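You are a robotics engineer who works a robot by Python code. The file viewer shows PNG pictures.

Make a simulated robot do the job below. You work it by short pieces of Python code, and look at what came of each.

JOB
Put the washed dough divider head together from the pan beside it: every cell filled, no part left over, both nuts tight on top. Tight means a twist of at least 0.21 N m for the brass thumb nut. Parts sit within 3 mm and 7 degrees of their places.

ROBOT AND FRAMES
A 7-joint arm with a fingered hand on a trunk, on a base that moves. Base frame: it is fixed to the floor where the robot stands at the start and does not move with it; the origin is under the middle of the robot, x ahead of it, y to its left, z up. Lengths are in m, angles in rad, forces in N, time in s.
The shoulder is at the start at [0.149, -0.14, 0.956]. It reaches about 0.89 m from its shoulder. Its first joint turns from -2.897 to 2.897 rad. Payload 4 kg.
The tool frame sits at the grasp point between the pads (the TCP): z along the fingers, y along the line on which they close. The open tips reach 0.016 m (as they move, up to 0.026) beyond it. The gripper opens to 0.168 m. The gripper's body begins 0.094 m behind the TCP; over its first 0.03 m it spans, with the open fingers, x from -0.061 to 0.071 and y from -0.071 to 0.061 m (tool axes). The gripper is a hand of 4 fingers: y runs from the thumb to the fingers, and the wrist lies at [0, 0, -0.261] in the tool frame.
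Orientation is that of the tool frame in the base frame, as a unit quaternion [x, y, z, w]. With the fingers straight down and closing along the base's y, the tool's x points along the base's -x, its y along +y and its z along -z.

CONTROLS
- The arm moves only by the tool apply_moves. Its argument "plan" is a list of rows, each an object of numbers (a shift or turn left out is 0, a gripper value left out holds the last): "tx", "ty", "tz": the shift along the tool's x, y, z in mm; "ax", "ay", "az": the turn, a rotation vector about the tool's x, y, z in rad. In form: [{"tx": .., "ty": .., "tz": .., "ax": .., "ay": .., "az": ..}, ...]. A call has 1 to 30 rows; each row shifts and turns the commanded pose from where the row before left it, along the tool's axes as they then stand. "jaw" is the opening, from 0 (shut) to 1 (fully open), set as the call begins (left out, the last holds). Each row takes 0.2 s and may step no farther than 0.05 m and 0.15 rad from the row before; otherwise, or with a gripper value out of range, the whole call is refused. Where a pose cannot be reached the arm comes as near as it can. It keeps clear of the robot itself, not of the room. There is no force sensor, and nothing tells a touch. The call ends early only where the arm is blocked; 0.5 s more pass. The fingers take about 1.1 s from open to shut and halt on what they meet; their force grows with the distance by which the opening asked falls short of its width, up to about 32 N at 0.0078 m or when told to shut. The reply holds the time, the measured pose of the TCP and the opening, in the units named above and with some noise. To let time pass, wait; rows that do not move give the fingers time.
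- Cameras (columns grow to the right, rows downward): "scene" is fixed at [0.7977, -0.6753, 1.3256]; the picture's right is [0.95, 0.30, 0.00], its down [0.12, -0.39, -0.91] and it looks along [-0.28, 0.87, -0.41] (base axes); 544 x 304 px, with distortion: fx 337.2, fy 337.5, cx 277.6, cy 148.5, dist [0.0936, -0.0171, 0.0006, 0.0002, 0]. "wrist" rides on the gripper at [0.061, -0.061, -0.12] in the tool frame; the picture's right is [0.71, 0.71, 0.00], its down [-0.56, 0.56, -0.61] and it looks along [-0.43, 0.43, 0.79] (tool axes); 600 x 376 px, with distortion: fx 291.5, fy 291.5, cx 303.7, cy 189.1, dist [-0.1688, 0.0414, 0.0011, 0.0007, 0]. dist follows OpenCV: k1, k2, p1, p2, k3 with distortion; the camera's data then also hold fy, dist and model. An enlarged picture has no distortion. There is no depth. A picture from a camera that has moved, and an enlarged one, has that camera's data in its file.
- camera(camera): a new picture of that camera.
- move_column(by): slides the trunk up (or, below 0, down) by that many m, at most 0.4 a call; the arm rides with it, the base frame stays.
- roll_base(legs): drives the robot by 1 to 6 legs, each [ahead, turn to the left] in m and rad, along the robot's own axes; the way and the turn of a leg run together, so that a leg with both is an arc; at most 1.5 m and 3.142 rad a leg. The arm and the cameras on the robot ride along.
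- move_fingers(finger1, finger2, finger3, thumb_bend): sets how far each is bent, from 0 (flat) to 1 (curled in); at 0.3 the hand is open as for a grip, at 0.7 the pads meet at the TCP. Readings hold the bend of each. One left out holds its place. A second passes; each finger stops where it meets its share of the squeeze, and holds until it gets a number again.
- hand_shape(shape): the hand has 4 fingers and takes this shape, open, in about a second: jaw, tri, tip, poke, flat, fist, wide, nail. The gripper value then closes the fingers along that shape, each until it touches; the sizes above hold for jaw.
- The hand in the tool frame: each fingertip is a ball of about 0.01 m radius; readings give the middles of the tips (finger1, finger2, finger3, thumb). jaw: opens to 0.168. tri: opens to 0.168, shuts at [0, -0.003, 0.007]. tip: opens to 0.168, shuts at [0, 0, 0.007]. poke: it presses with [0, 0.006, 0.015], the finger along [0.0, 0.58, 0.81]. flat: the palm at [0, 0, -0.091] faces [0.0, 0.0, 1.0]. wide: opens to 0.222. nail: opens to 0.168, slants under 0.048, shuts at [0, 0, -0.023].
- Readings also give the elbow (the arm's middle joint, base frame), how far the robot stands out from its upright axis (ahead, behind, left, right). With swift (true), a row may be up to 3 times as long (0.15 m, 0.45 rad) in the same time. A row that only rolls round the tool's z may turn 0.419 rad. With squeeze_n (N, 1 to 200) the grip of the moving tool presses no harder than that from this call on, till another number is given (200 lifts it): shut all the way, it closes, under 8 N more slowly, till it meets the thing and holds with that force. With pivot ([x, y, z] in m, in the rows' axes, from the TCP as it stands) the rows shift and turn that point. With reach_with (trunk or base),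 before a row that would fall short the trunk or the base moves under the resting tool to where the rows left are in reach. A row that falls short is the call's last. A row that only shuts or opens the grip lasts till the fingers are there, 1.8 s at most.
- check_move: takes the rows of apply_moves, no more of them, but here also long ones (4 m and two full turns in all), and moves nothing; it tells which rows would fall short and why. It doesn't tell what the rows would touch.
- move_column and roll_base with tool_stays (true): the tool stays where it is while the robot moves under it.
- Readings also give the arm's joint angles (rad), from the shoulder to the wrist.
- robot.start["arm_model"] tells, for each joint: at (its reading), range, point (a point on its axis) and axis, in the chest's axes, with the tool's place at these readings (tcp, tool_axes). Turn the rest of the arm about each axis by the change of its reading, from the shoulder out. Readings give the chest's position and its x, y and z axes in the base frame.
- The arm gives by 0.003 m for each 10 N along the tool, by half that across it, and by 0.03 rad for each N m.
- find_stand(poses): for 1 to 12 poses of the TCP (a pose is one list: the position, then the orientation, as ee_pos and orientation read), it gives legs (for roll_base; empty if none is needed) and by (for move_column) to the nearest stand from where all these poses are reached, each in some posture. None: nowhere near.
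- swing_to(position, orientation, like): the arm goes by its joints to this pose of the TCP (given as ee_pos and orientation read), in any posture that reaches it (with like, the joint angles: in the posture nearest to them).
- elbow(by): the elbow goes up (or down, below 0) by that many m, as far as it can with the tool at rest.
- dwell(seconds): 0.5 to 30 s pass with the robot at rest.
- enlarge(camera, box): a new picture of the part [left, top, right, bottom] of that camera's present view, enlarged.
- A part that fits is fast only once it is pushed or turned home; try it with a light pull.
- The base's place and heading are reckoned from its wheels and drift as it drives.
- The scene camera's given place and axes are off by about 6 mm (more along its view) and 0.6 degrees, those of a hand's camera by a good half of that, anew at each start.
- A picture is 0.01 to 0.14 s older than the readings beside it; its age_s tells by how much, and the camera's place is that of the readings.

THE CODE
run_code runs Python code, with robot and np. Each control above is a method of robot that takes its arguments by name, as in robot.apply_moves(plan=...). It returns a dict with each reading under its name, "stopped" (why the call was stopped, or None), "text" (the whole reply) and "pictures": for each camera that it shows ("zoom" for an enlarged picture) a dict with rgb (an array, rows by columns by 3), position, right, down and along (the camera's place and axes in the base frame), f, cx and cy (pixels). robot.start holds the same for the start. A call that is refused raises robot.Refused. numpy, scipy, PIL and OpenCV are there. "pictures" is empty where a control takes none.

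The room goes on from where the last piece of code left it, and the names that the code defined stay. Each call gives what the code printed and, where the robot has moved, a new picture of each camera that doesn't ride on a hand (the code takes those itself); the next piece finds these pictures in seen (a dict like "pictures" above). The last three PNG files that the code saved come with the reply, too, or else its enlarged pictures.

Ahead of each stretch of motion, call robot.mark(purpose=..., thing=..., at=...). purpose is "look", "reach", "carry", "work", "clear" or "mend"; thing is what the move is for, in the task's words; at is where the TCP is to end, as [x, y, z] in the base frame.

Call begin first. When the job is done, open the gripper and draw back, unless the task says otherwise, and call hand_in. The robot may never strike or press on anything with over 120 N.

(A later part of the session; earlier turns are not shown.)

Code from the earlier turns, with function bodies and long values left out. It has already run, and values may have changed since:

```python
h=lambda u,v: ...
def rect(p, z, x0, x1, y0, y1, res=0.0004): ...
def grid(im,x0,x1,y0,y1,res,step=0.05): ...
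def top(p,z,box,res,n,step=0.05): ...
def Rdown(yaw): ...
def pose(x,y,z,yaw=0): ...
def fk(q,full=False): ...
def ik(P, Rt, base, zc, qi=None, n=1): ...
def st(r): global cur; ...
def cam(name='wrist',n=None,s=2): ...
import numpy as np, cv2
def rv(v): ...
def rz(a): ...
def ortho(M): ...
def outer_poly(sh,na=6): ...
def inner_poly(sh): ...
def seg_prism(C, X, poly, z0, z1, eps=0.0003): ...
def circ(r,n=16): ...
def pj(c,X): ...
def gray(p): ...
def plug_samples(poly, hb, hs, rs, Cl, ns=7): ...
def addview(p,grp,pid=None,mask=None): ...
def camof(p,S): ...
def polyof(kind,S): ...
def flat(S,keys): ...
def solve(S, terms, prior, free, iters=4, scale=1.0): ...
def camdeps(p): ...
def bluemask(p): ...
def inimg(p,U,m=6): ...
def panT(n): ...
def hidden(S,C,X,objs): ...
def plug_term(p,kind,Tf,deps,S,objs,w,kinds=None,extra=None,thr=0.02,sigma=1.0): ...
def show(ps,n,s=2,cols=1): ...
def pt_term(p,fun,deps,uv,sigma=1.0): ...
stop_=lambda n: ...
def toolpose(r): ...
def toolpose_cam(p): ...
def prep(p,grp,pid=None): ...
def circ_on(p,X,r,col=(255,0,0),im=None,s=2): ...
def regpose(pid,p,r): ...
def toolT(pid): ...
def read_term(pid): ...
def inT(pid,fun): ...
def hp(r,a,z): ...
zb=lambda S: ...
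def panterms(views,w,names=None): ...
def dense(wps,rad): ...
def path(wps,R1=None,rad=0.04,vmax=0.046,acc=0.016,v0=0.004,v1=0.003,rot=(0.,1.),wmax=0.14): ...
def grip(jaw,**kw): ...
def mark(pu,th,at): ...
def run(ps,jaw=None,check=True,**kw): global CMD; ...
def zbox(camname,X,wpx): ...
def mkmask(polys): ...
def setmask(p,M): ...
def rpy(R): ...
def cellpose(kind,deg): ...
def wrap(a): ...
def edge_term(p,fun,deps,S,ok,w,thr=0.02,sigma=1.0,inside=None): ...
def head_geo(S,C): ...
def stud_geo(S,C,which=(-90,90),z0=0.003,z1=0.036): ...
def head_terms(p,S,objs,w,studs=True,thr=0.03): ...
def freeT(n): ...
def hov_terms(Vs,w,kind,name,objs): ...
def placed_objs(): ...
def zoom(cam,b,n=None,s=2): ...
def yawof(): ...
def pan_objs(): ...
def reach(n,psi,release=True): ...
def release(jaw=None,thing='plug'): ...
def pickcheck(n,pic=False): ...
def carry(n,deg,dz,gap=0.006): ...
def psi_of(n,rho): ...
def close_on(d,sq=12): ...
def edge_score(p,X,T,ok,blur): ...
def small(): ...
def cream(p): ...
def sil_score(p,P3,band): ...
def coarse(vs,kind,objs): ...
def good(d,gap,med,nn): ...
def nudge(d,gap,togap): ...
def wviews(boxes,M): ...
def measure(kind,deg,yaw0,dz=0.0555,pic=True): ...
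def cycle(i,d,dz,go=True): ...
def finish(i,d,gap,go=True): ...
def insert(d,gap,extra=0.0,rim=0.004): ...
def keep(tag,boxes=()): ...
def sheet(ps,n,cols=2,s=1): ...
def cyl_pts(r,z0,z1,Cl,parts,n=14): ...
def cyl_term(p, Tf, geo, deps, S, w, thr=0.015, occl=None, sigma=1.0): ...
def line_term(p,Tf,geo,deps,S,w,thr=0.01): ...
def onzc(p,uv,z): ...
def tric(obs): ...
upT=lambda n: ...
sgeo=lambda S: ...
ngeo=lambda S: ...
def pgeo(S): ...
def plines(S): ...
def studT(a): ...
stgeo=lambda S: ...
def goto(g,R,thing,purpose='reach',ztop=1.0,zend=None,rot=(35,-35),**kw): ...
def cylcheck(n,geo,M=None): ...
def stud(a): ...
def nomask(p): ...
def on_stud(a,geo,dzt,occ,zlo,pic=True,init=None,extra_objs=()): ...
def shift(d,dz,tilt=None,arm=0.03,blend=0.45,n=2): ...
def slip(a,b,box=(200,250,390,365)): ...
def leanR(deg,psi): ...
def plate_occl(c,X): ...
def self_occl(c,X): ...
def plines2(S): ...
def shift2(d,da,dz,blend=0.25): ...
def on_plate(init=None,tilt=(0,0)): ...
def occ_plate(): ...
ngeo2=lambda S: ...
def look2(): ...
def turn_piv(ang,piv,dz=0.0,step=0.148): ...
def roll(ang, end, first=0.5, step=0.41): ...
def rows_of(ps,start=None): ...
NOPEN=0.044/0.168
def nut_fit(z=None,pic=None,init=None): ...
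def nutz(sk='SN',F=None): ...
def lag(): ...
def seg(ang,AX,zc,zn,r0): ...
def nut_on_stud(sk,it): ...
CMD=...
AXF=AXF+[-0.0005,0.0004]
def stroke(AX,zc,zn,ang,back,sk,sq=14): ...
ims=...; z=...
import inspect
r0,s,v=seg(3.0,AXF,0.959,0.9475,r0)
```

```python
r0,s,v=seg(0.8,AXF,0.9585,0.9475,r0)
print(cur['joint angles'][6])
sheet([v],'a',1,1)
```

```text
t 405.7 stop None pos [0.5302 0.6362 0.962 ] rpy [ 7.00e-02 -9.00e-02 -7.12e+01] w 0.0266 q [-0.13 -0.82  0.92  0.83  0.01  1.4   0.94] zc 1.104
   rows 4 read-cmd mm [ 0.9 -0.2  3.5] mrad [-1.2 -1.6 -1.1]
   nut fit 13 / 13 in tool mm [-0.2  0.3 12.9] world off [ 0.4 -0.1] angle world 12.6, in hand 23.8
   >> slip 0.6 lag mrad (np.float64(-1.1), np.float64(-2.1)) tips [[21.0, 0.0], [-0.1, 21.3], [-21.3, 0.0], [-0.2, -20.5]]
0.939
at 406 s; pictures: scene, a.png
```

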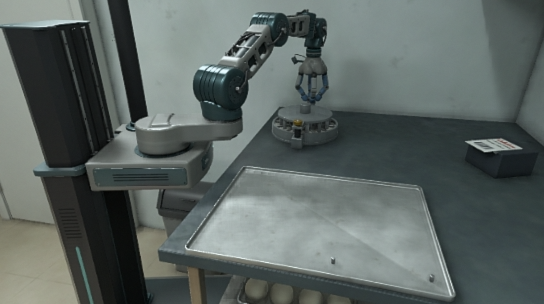

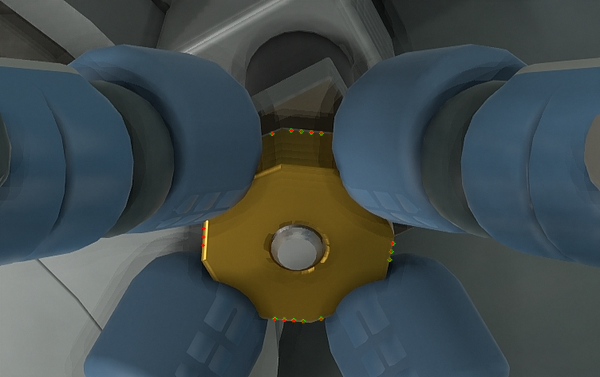

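```python
for k in range(2):
    r0,s,v=seg(0.8,AXF,0.9585,0.9472,r0)
    print(cur['joint angles'][6])
    if abs(s)>4.5 or np.mean(lag())>9: break
sheet([v],'a',1,1)
```

```text
t 407.1 stop None pos [0.5303 0.636  0.9619] rpy [  -0.12   -0.2  -116.66] w 0.0266 q [-0.18 -0.75  0.88  0.89 -0.01  1.37  1.74] zc 1.104
   rows 4 read-cmd mm [ 1.  -0.4  3.4] mrad [-2.1  3.4  5.4]
   nut fit 14 / 16 in tool mm [-0.1 -0.3 12.2] world off [-0.4  0.1] angle world 2.4, in hand 29.1
   >> slip 5.3 lag mrad (np.float64(5.4), np.float64(4.4)) tips [[21.0, 0.0], [-0.1, 20.3], [-20.5, -0.5], [-0.2, -20.5]]
1.735
at 407 s; pictures: scene, a.png
```

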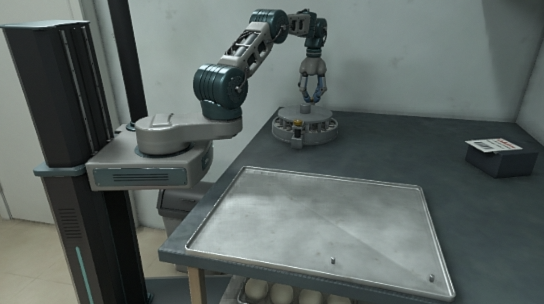

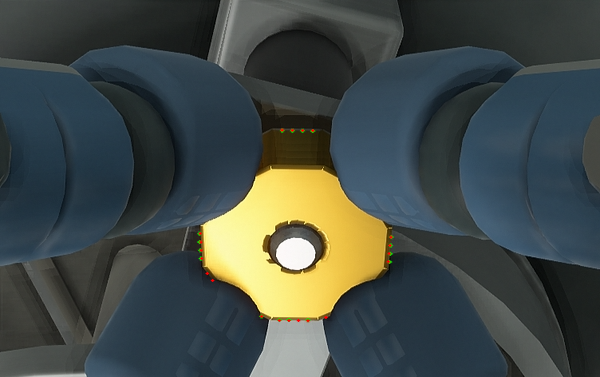

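```python
grip(0,squeeze_n=200)
_,_,r0,v=nut_fit(0.9472)
print(lag())
for k in range(4):
    r0,s,v=seg(0.2,AXF,0.9585,0.9472,r0)
    print(cur['joint angles'][6])
    if abs(s)>6 or np.mean(lag())>17: break
sheet([v],'a',1,1)
```

```text
t 407.8 stop None pos [0.5292 0.6364 0.9599] rpy [-2.0000e-02 -2.6000e-01 -1.1681e+02] w 0.0267 q [-0.18 -0.75  0.88  0.89 -0.    1.37  1.73] zc 1.104
   tips [[20.1, 0.7, 6.2], [-0.1, 20.3, 6.2], [-19.8, 1.0, 5.5], [-1.0, -20.5, 5.0]]
   nut fit 13 / 15 in tool mm [-0.2 -0.1 12.4] world off [-0.1 -0.2] angle world 3.0, in hand 29.8
(np.float64(2.6), np.float64(3.5))
t 408.8 stop None pos [0.529  0.6366 0.9598] rpy [ 5.0000e-02 -1.5000e-01 -1.2779e+02] w 0.0273 q [-0.17 -0.77  0.89  0.88  0.    1.38  1.93] zc 1.105
   rows 2 read-cmd mm [-0.3  0.2  1.3] mrad [-2.7  0.9 11. ]
   nut fit 13 / 15 in tool mm [-0.2 -0.1 12. ] world off [-0.2 -0.2] angle world 24.3, in hand 2.1
   >> slip 2.3 lag mrad (np.float64(11.0), np.float64(10.3)) tips [[20.1, 0.7], [-0.1, 20.3], [-19.8, 1.0], [-1.0, -20.5]]
1.927
t 409.9 stop None pos [0.529  0.6366 0.9598] rpy [   0.      0.   -139.04] w 0.0269 q [-0.18 -0.75  0.88  0.9  -0.    1.37  2.12] zc 1.105
   rows 2 read-cmd mm [-0.3  0.2  1.3] mrad [-0.   0.  14.8]
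   nut fit 14 / 14 in tool mm [-0.2  0.3 12.2] world off [ 0.  -0.3] angle world 15.9, in hand 4.9
   >> slip 2.8 lag mrad (np.float64(14.8), np.float64(14.9)) tips [[20.6, 0.0], [-0.1, 20.3], [-19.8, 1.0], [-1.0, -20.5]]
2.121
t 410.8 stop None pos [0.5303 0.6373 0.96  ] rpy [ 1.1000e-01 -3.0000e-02 -1.5068e+02] w 0.0269 q [-0.2  -0.74  0.87  0.92  0.    1.36  2.32] zc 1.105
   rows 2 read-cmd mm [1.  0.9 1.5] mrad [-1.9 -0.5 11.6]
   nut fit 12 / 12 in tool mm [-0.1  0.3 12.5] world off [ 0.1 -0.3] angle world 6.7, in hand 7.2
   >> slip 2.3 lag mrad (np.float64(11.6), np.float64(14.0)) tips [[18.7, -0.9], [-0.1, 20.3], [-19.0, -0.2], [-1.0, -20.5]]
2.316
t 411.8 stop None pos [0.5304 0.6374 0.96  ] rpy [-1.1000e-01  2.0000e-02 -1.6158e+02] w 0.0272 q [-0.21 -0.72  0.86  0.94 -0.01  1.35  2.51] zc 1.105
   rows 2 read-cmd mm [1.1 1.  1.5] mrad [ 2.   0.3 21.3]
   nut fit 11 / 11 in tool mm [-0.1  0.2 12.4] world off [-0.1 -0.2] angle world 27.9, in hand 9.5
   >> slip 2.2 lag mrad (np.float64(21.3), np.float64(21.1)) tips [[18.7, -0.9], [-0.1, 20.3], [-19.0, -0.2], [-1.0, -20.5]]
2.513
at 412 s; pictures: scene, a.png
```

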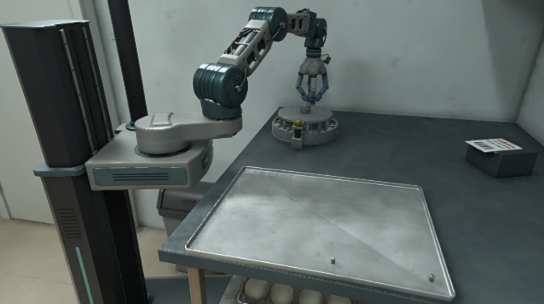

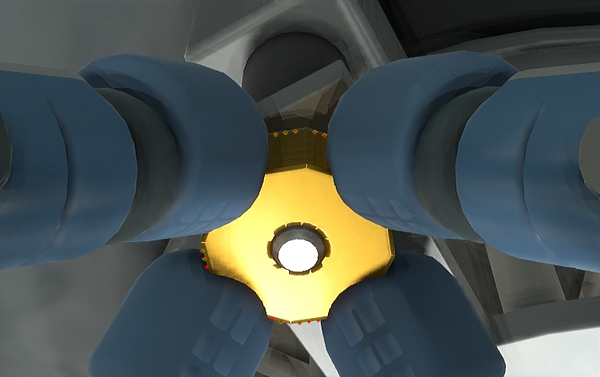

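```python
l0=lag()
release(0.046/0.168,'thumb nut')
_,_,r1,v=nut_fit(0.9472)
print('before',l0,'after',lag())
try:
    print(nutz('SF')[0])
except Exception as e: print(e)
sheet([v],'a',1,1)
```

```text
t 412.9 stop None pos [0.529  0.6377 0.9634] rpy [-3.4000e-01  5.0000e-02 -1.6262e+02] w 0.0478 q [-0.21 -0.72  0.86  0.94 -0.01  1.35  2.53] zc 1.105
   tips [[31.9, 0.2, 5.5], [-0.2, 31.1, 6.2], [-32.1, 0.1, 5.6], [0.1, -31.8, 5.7]]
   nut fit 42 / 42 in tool mm [-0.2  0.7 14. ] world off [-0.  -0.7] angle world 29.6, in hand 12.2
before (np.float64(21.3), np.float64(21.1)) after (np.float64(3.2), np.float64(3.6))
   by its top: hub bottom z nan  over the plate nan mm
nan
at 413 s; pictures: scene, a.png
```

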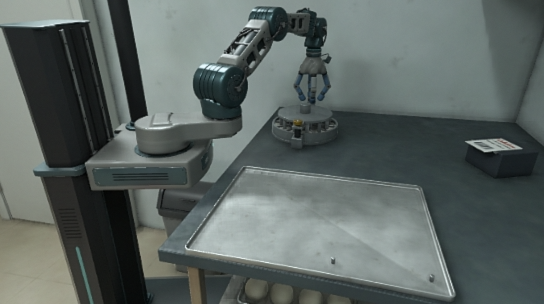

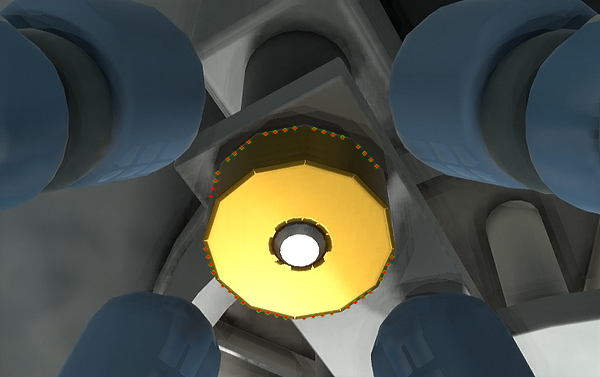

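```python
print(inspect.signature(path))
ps=path([np.r_[CMD[0][:2],1.05]],CMD[1])
for p,R in ps: print(p.round(4), np.round((R*CMD[1].inv()).magnitude(),4))
print(robot.check_move(plan=rows_of(ps))['text'])
```

```text
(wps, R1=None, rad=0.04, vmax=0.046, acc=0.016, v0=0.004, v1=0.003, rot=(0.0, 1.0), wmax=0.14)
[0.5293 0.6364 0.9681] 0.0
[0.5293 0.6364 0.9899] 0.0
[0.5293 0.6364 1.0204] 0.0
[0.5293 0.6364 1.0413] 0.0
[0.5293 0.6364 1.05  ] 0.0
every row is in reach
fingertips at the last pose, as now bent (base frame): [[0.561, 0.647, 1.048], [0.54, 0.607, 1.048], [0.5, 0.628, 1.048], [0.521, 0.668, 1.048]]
at 413 s; pictures: scene
```

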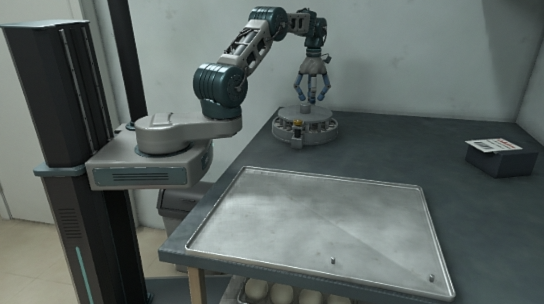

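```python
mark('clear','thumb nut',np.r_[CMD[0][:2],1.05])
run(ps)
zf,Ff=nutz('SF'); zn_,Fn=nutz('SN')
from PIL import Image
w=robot.camera(camera='wrist')['pictures']['wrist']['rgb']
Image.fromarray(w).save('w.png')
a=robot.enlarge(camera='scene',box=[262,96,352,147])['pictures']['zoom']['rgb']
Image.fromarray(a).resize((a.shape[1]*2,a.shape[0]*2),Image.LANCZOS).save('a.png')
Image.fromarray(np.hstack([np.array(Image.fromarray(Fn['rgb']).resize((544,304))),np.array(Image.fromarray(Ff['rgb']).resize((544,304)))])).save('b.png')
```

```text
t 414.4 stop None pos [0.5298 0.636  1.0552] rpy [-2.3000e-01  3.0000e-02 -1.6262e+02] w 0.0478 q [-0.37 -0.52  0.77  0.75  0.06  1.61  2.42] zc 1.104
   rows 5 read-cmd mm [ 0.5 -0.4  5.2] mrad [4.  0.6 3.2]
   by its top: hub bottom z 0.9481  over the plate 1.37 mm
   by its top: hub bottom z 0.9481  over the plate 1.40 mm
at 414 s; pictures: scene, w.png, a.png, b.png
```

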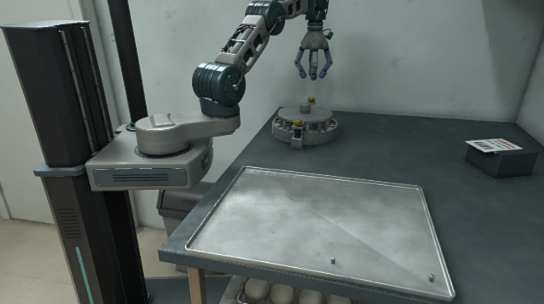

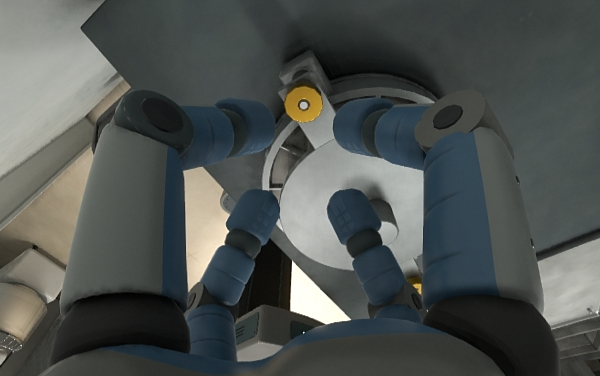

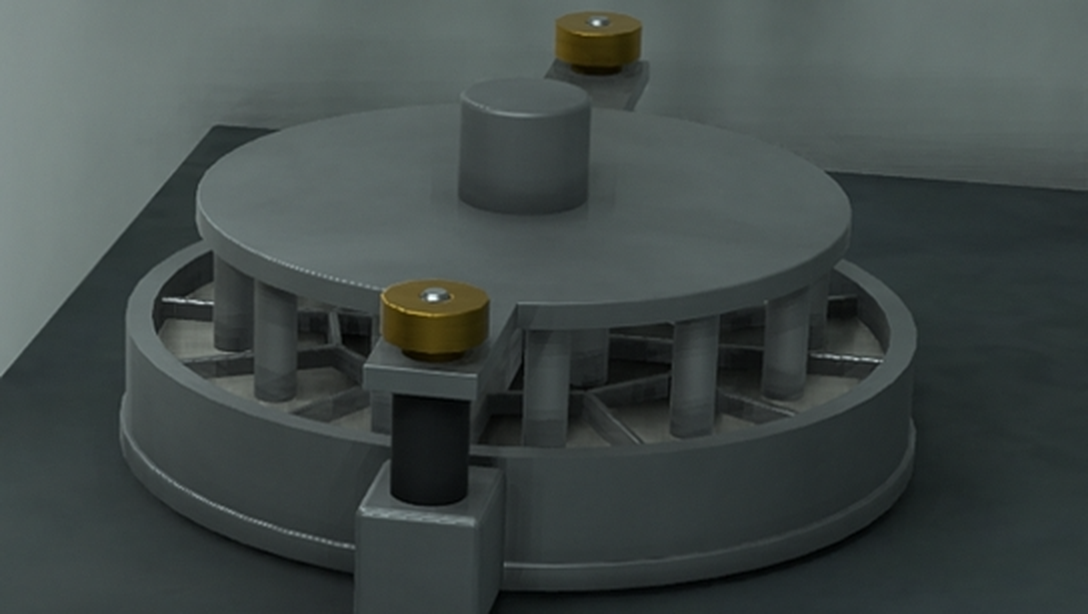

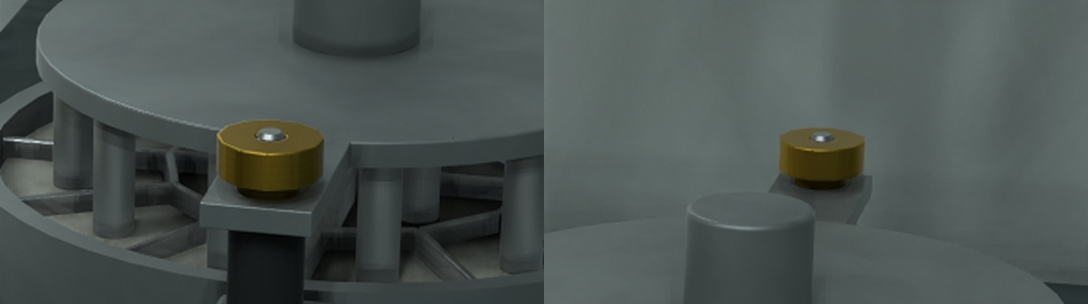

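```python
end=np.array([0.52,0.50,1.12])
ps=path([end],CMD[1])
mark('clear','dough divider head',end)
run(ps,jaw=1.0)
w=robot.camera(camera='wrist')['pictures']['wrist']['rgb']
Image.fromarray(w).save('w.png')
a=robot.enlarge(camera='scene',box=[175,150,465,304])['pictures']['zoom']['rgb']
Image.fromarray(a).resize((a.shape[1]*2,a.shape[0]*2),Image.LANCZOS).save('a.png')
b=robot.enlarge(camera='scene',box=[310,240,350,275])['pictures']['zoom']['rgb']
c=robot.enlarge(camera='scene',box=[410,258,450,293])['pictures']['zoom']['rgb']
Image.fromarray(np.hstack([b,c])).save('b.png')
```

```text
t 416.0 stop None pos [0.5204 0.5005 1.1236] rpy [-2.1000e-01  1.5000e-01 -1.6262e+02] w 0.1677 q [-0.04 -0.87  0.3   1.27  0.1   1.57  2.4 ] zc 1.104
   rows 6 read-cmd mm [0.4 0.5 3.6] mrad [ 4.3 -1.4  3.2]
at 416 s; pictures: scene, w.png, a.png, b.png
```

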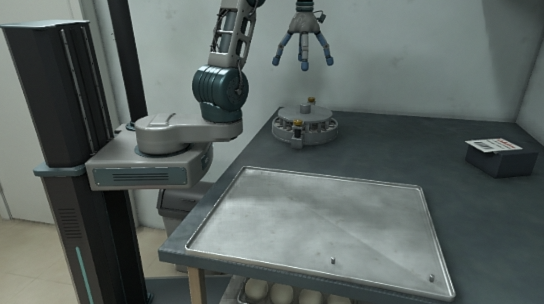

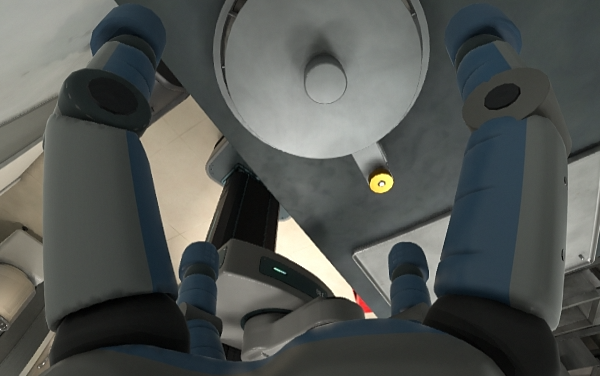

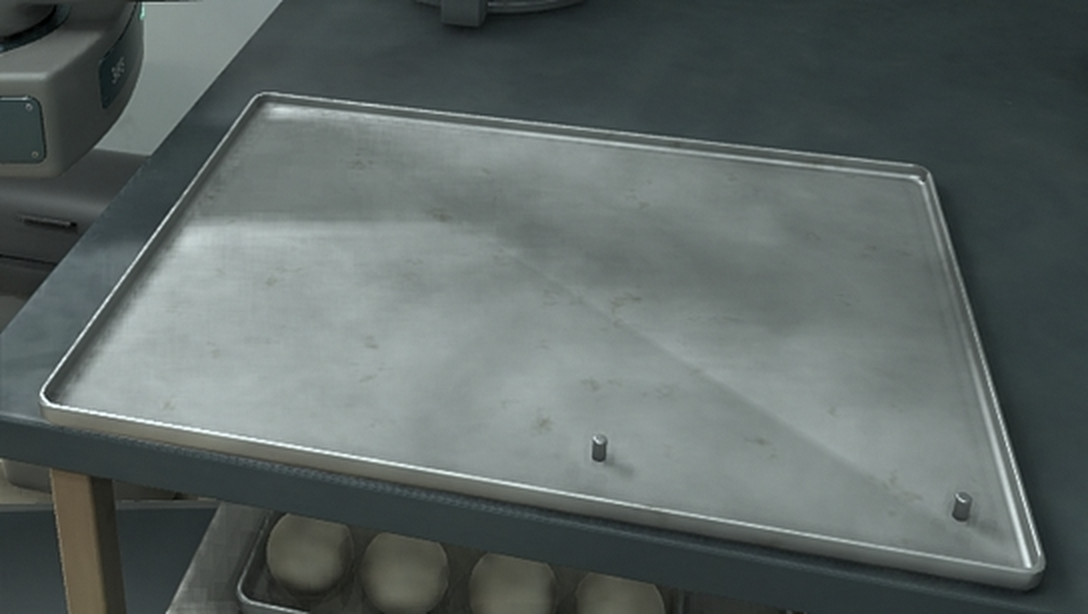

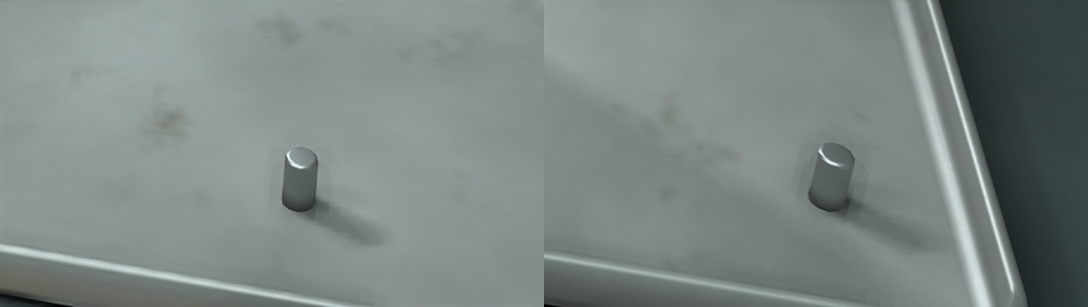

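```python
s0=robot.start['pictures']['scene']['rgb']; s1=robot.camera(camera='scene')['pictures']['scene']['rgb']
def cr(a): return np.array(Image.fromarray(a[90:304,170:544]).resize((374*3,214*3),Image.LANCZOS))
Image.fromarray(np.vstack([cr(s0),cr(s1)])).save('a.png')
```

```text
at 416 s; pictures: a.png
```

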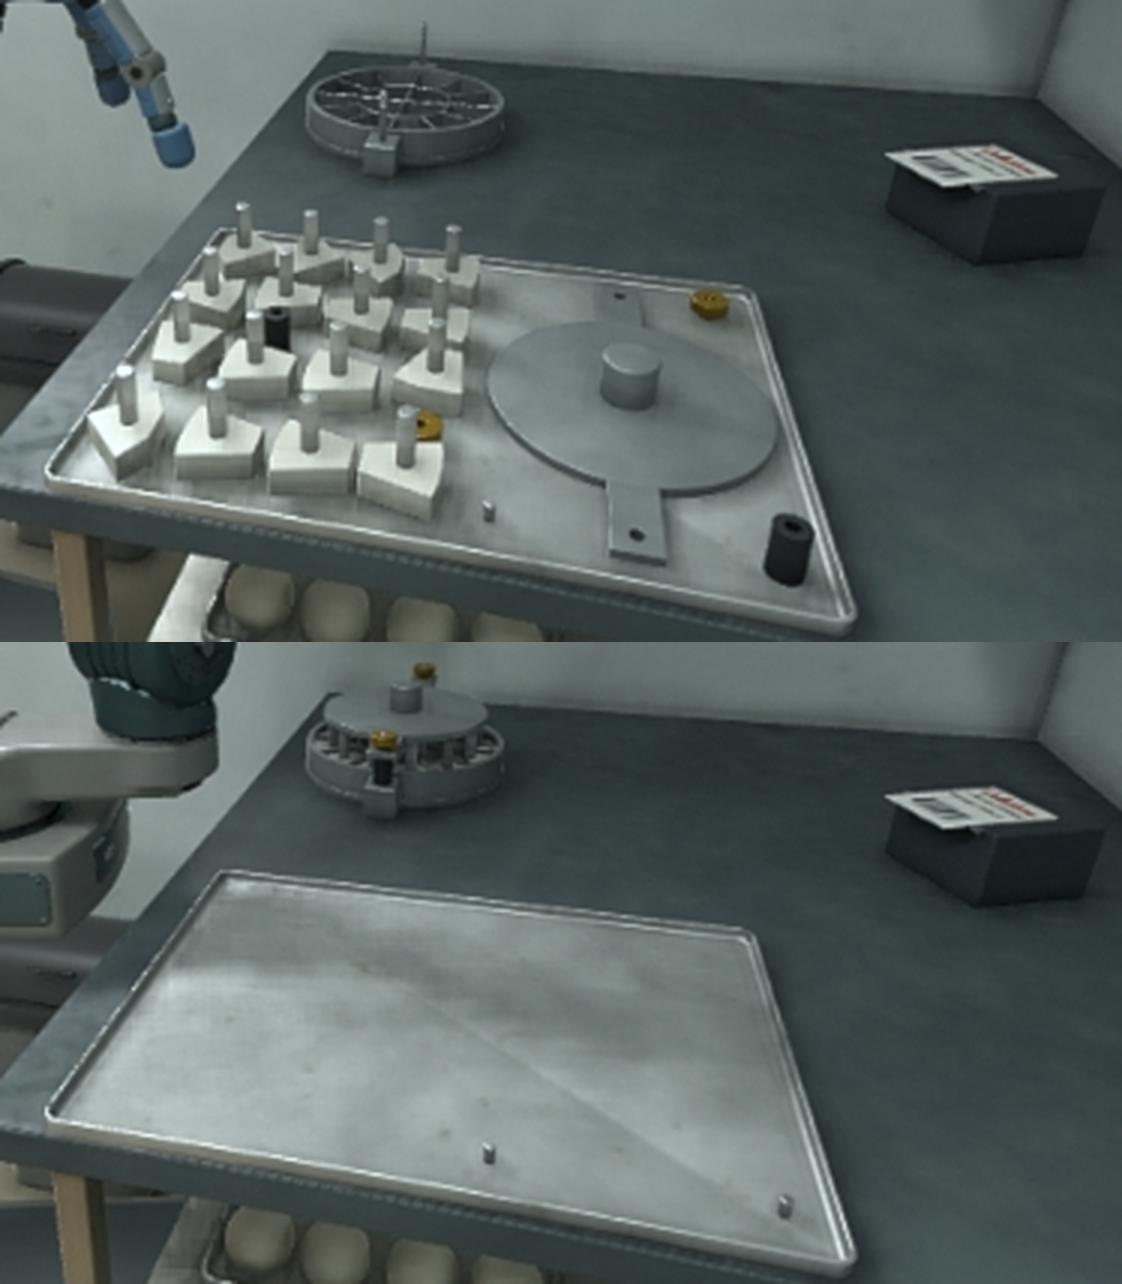

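Request:
hand_in()

```text
Handed in.
```

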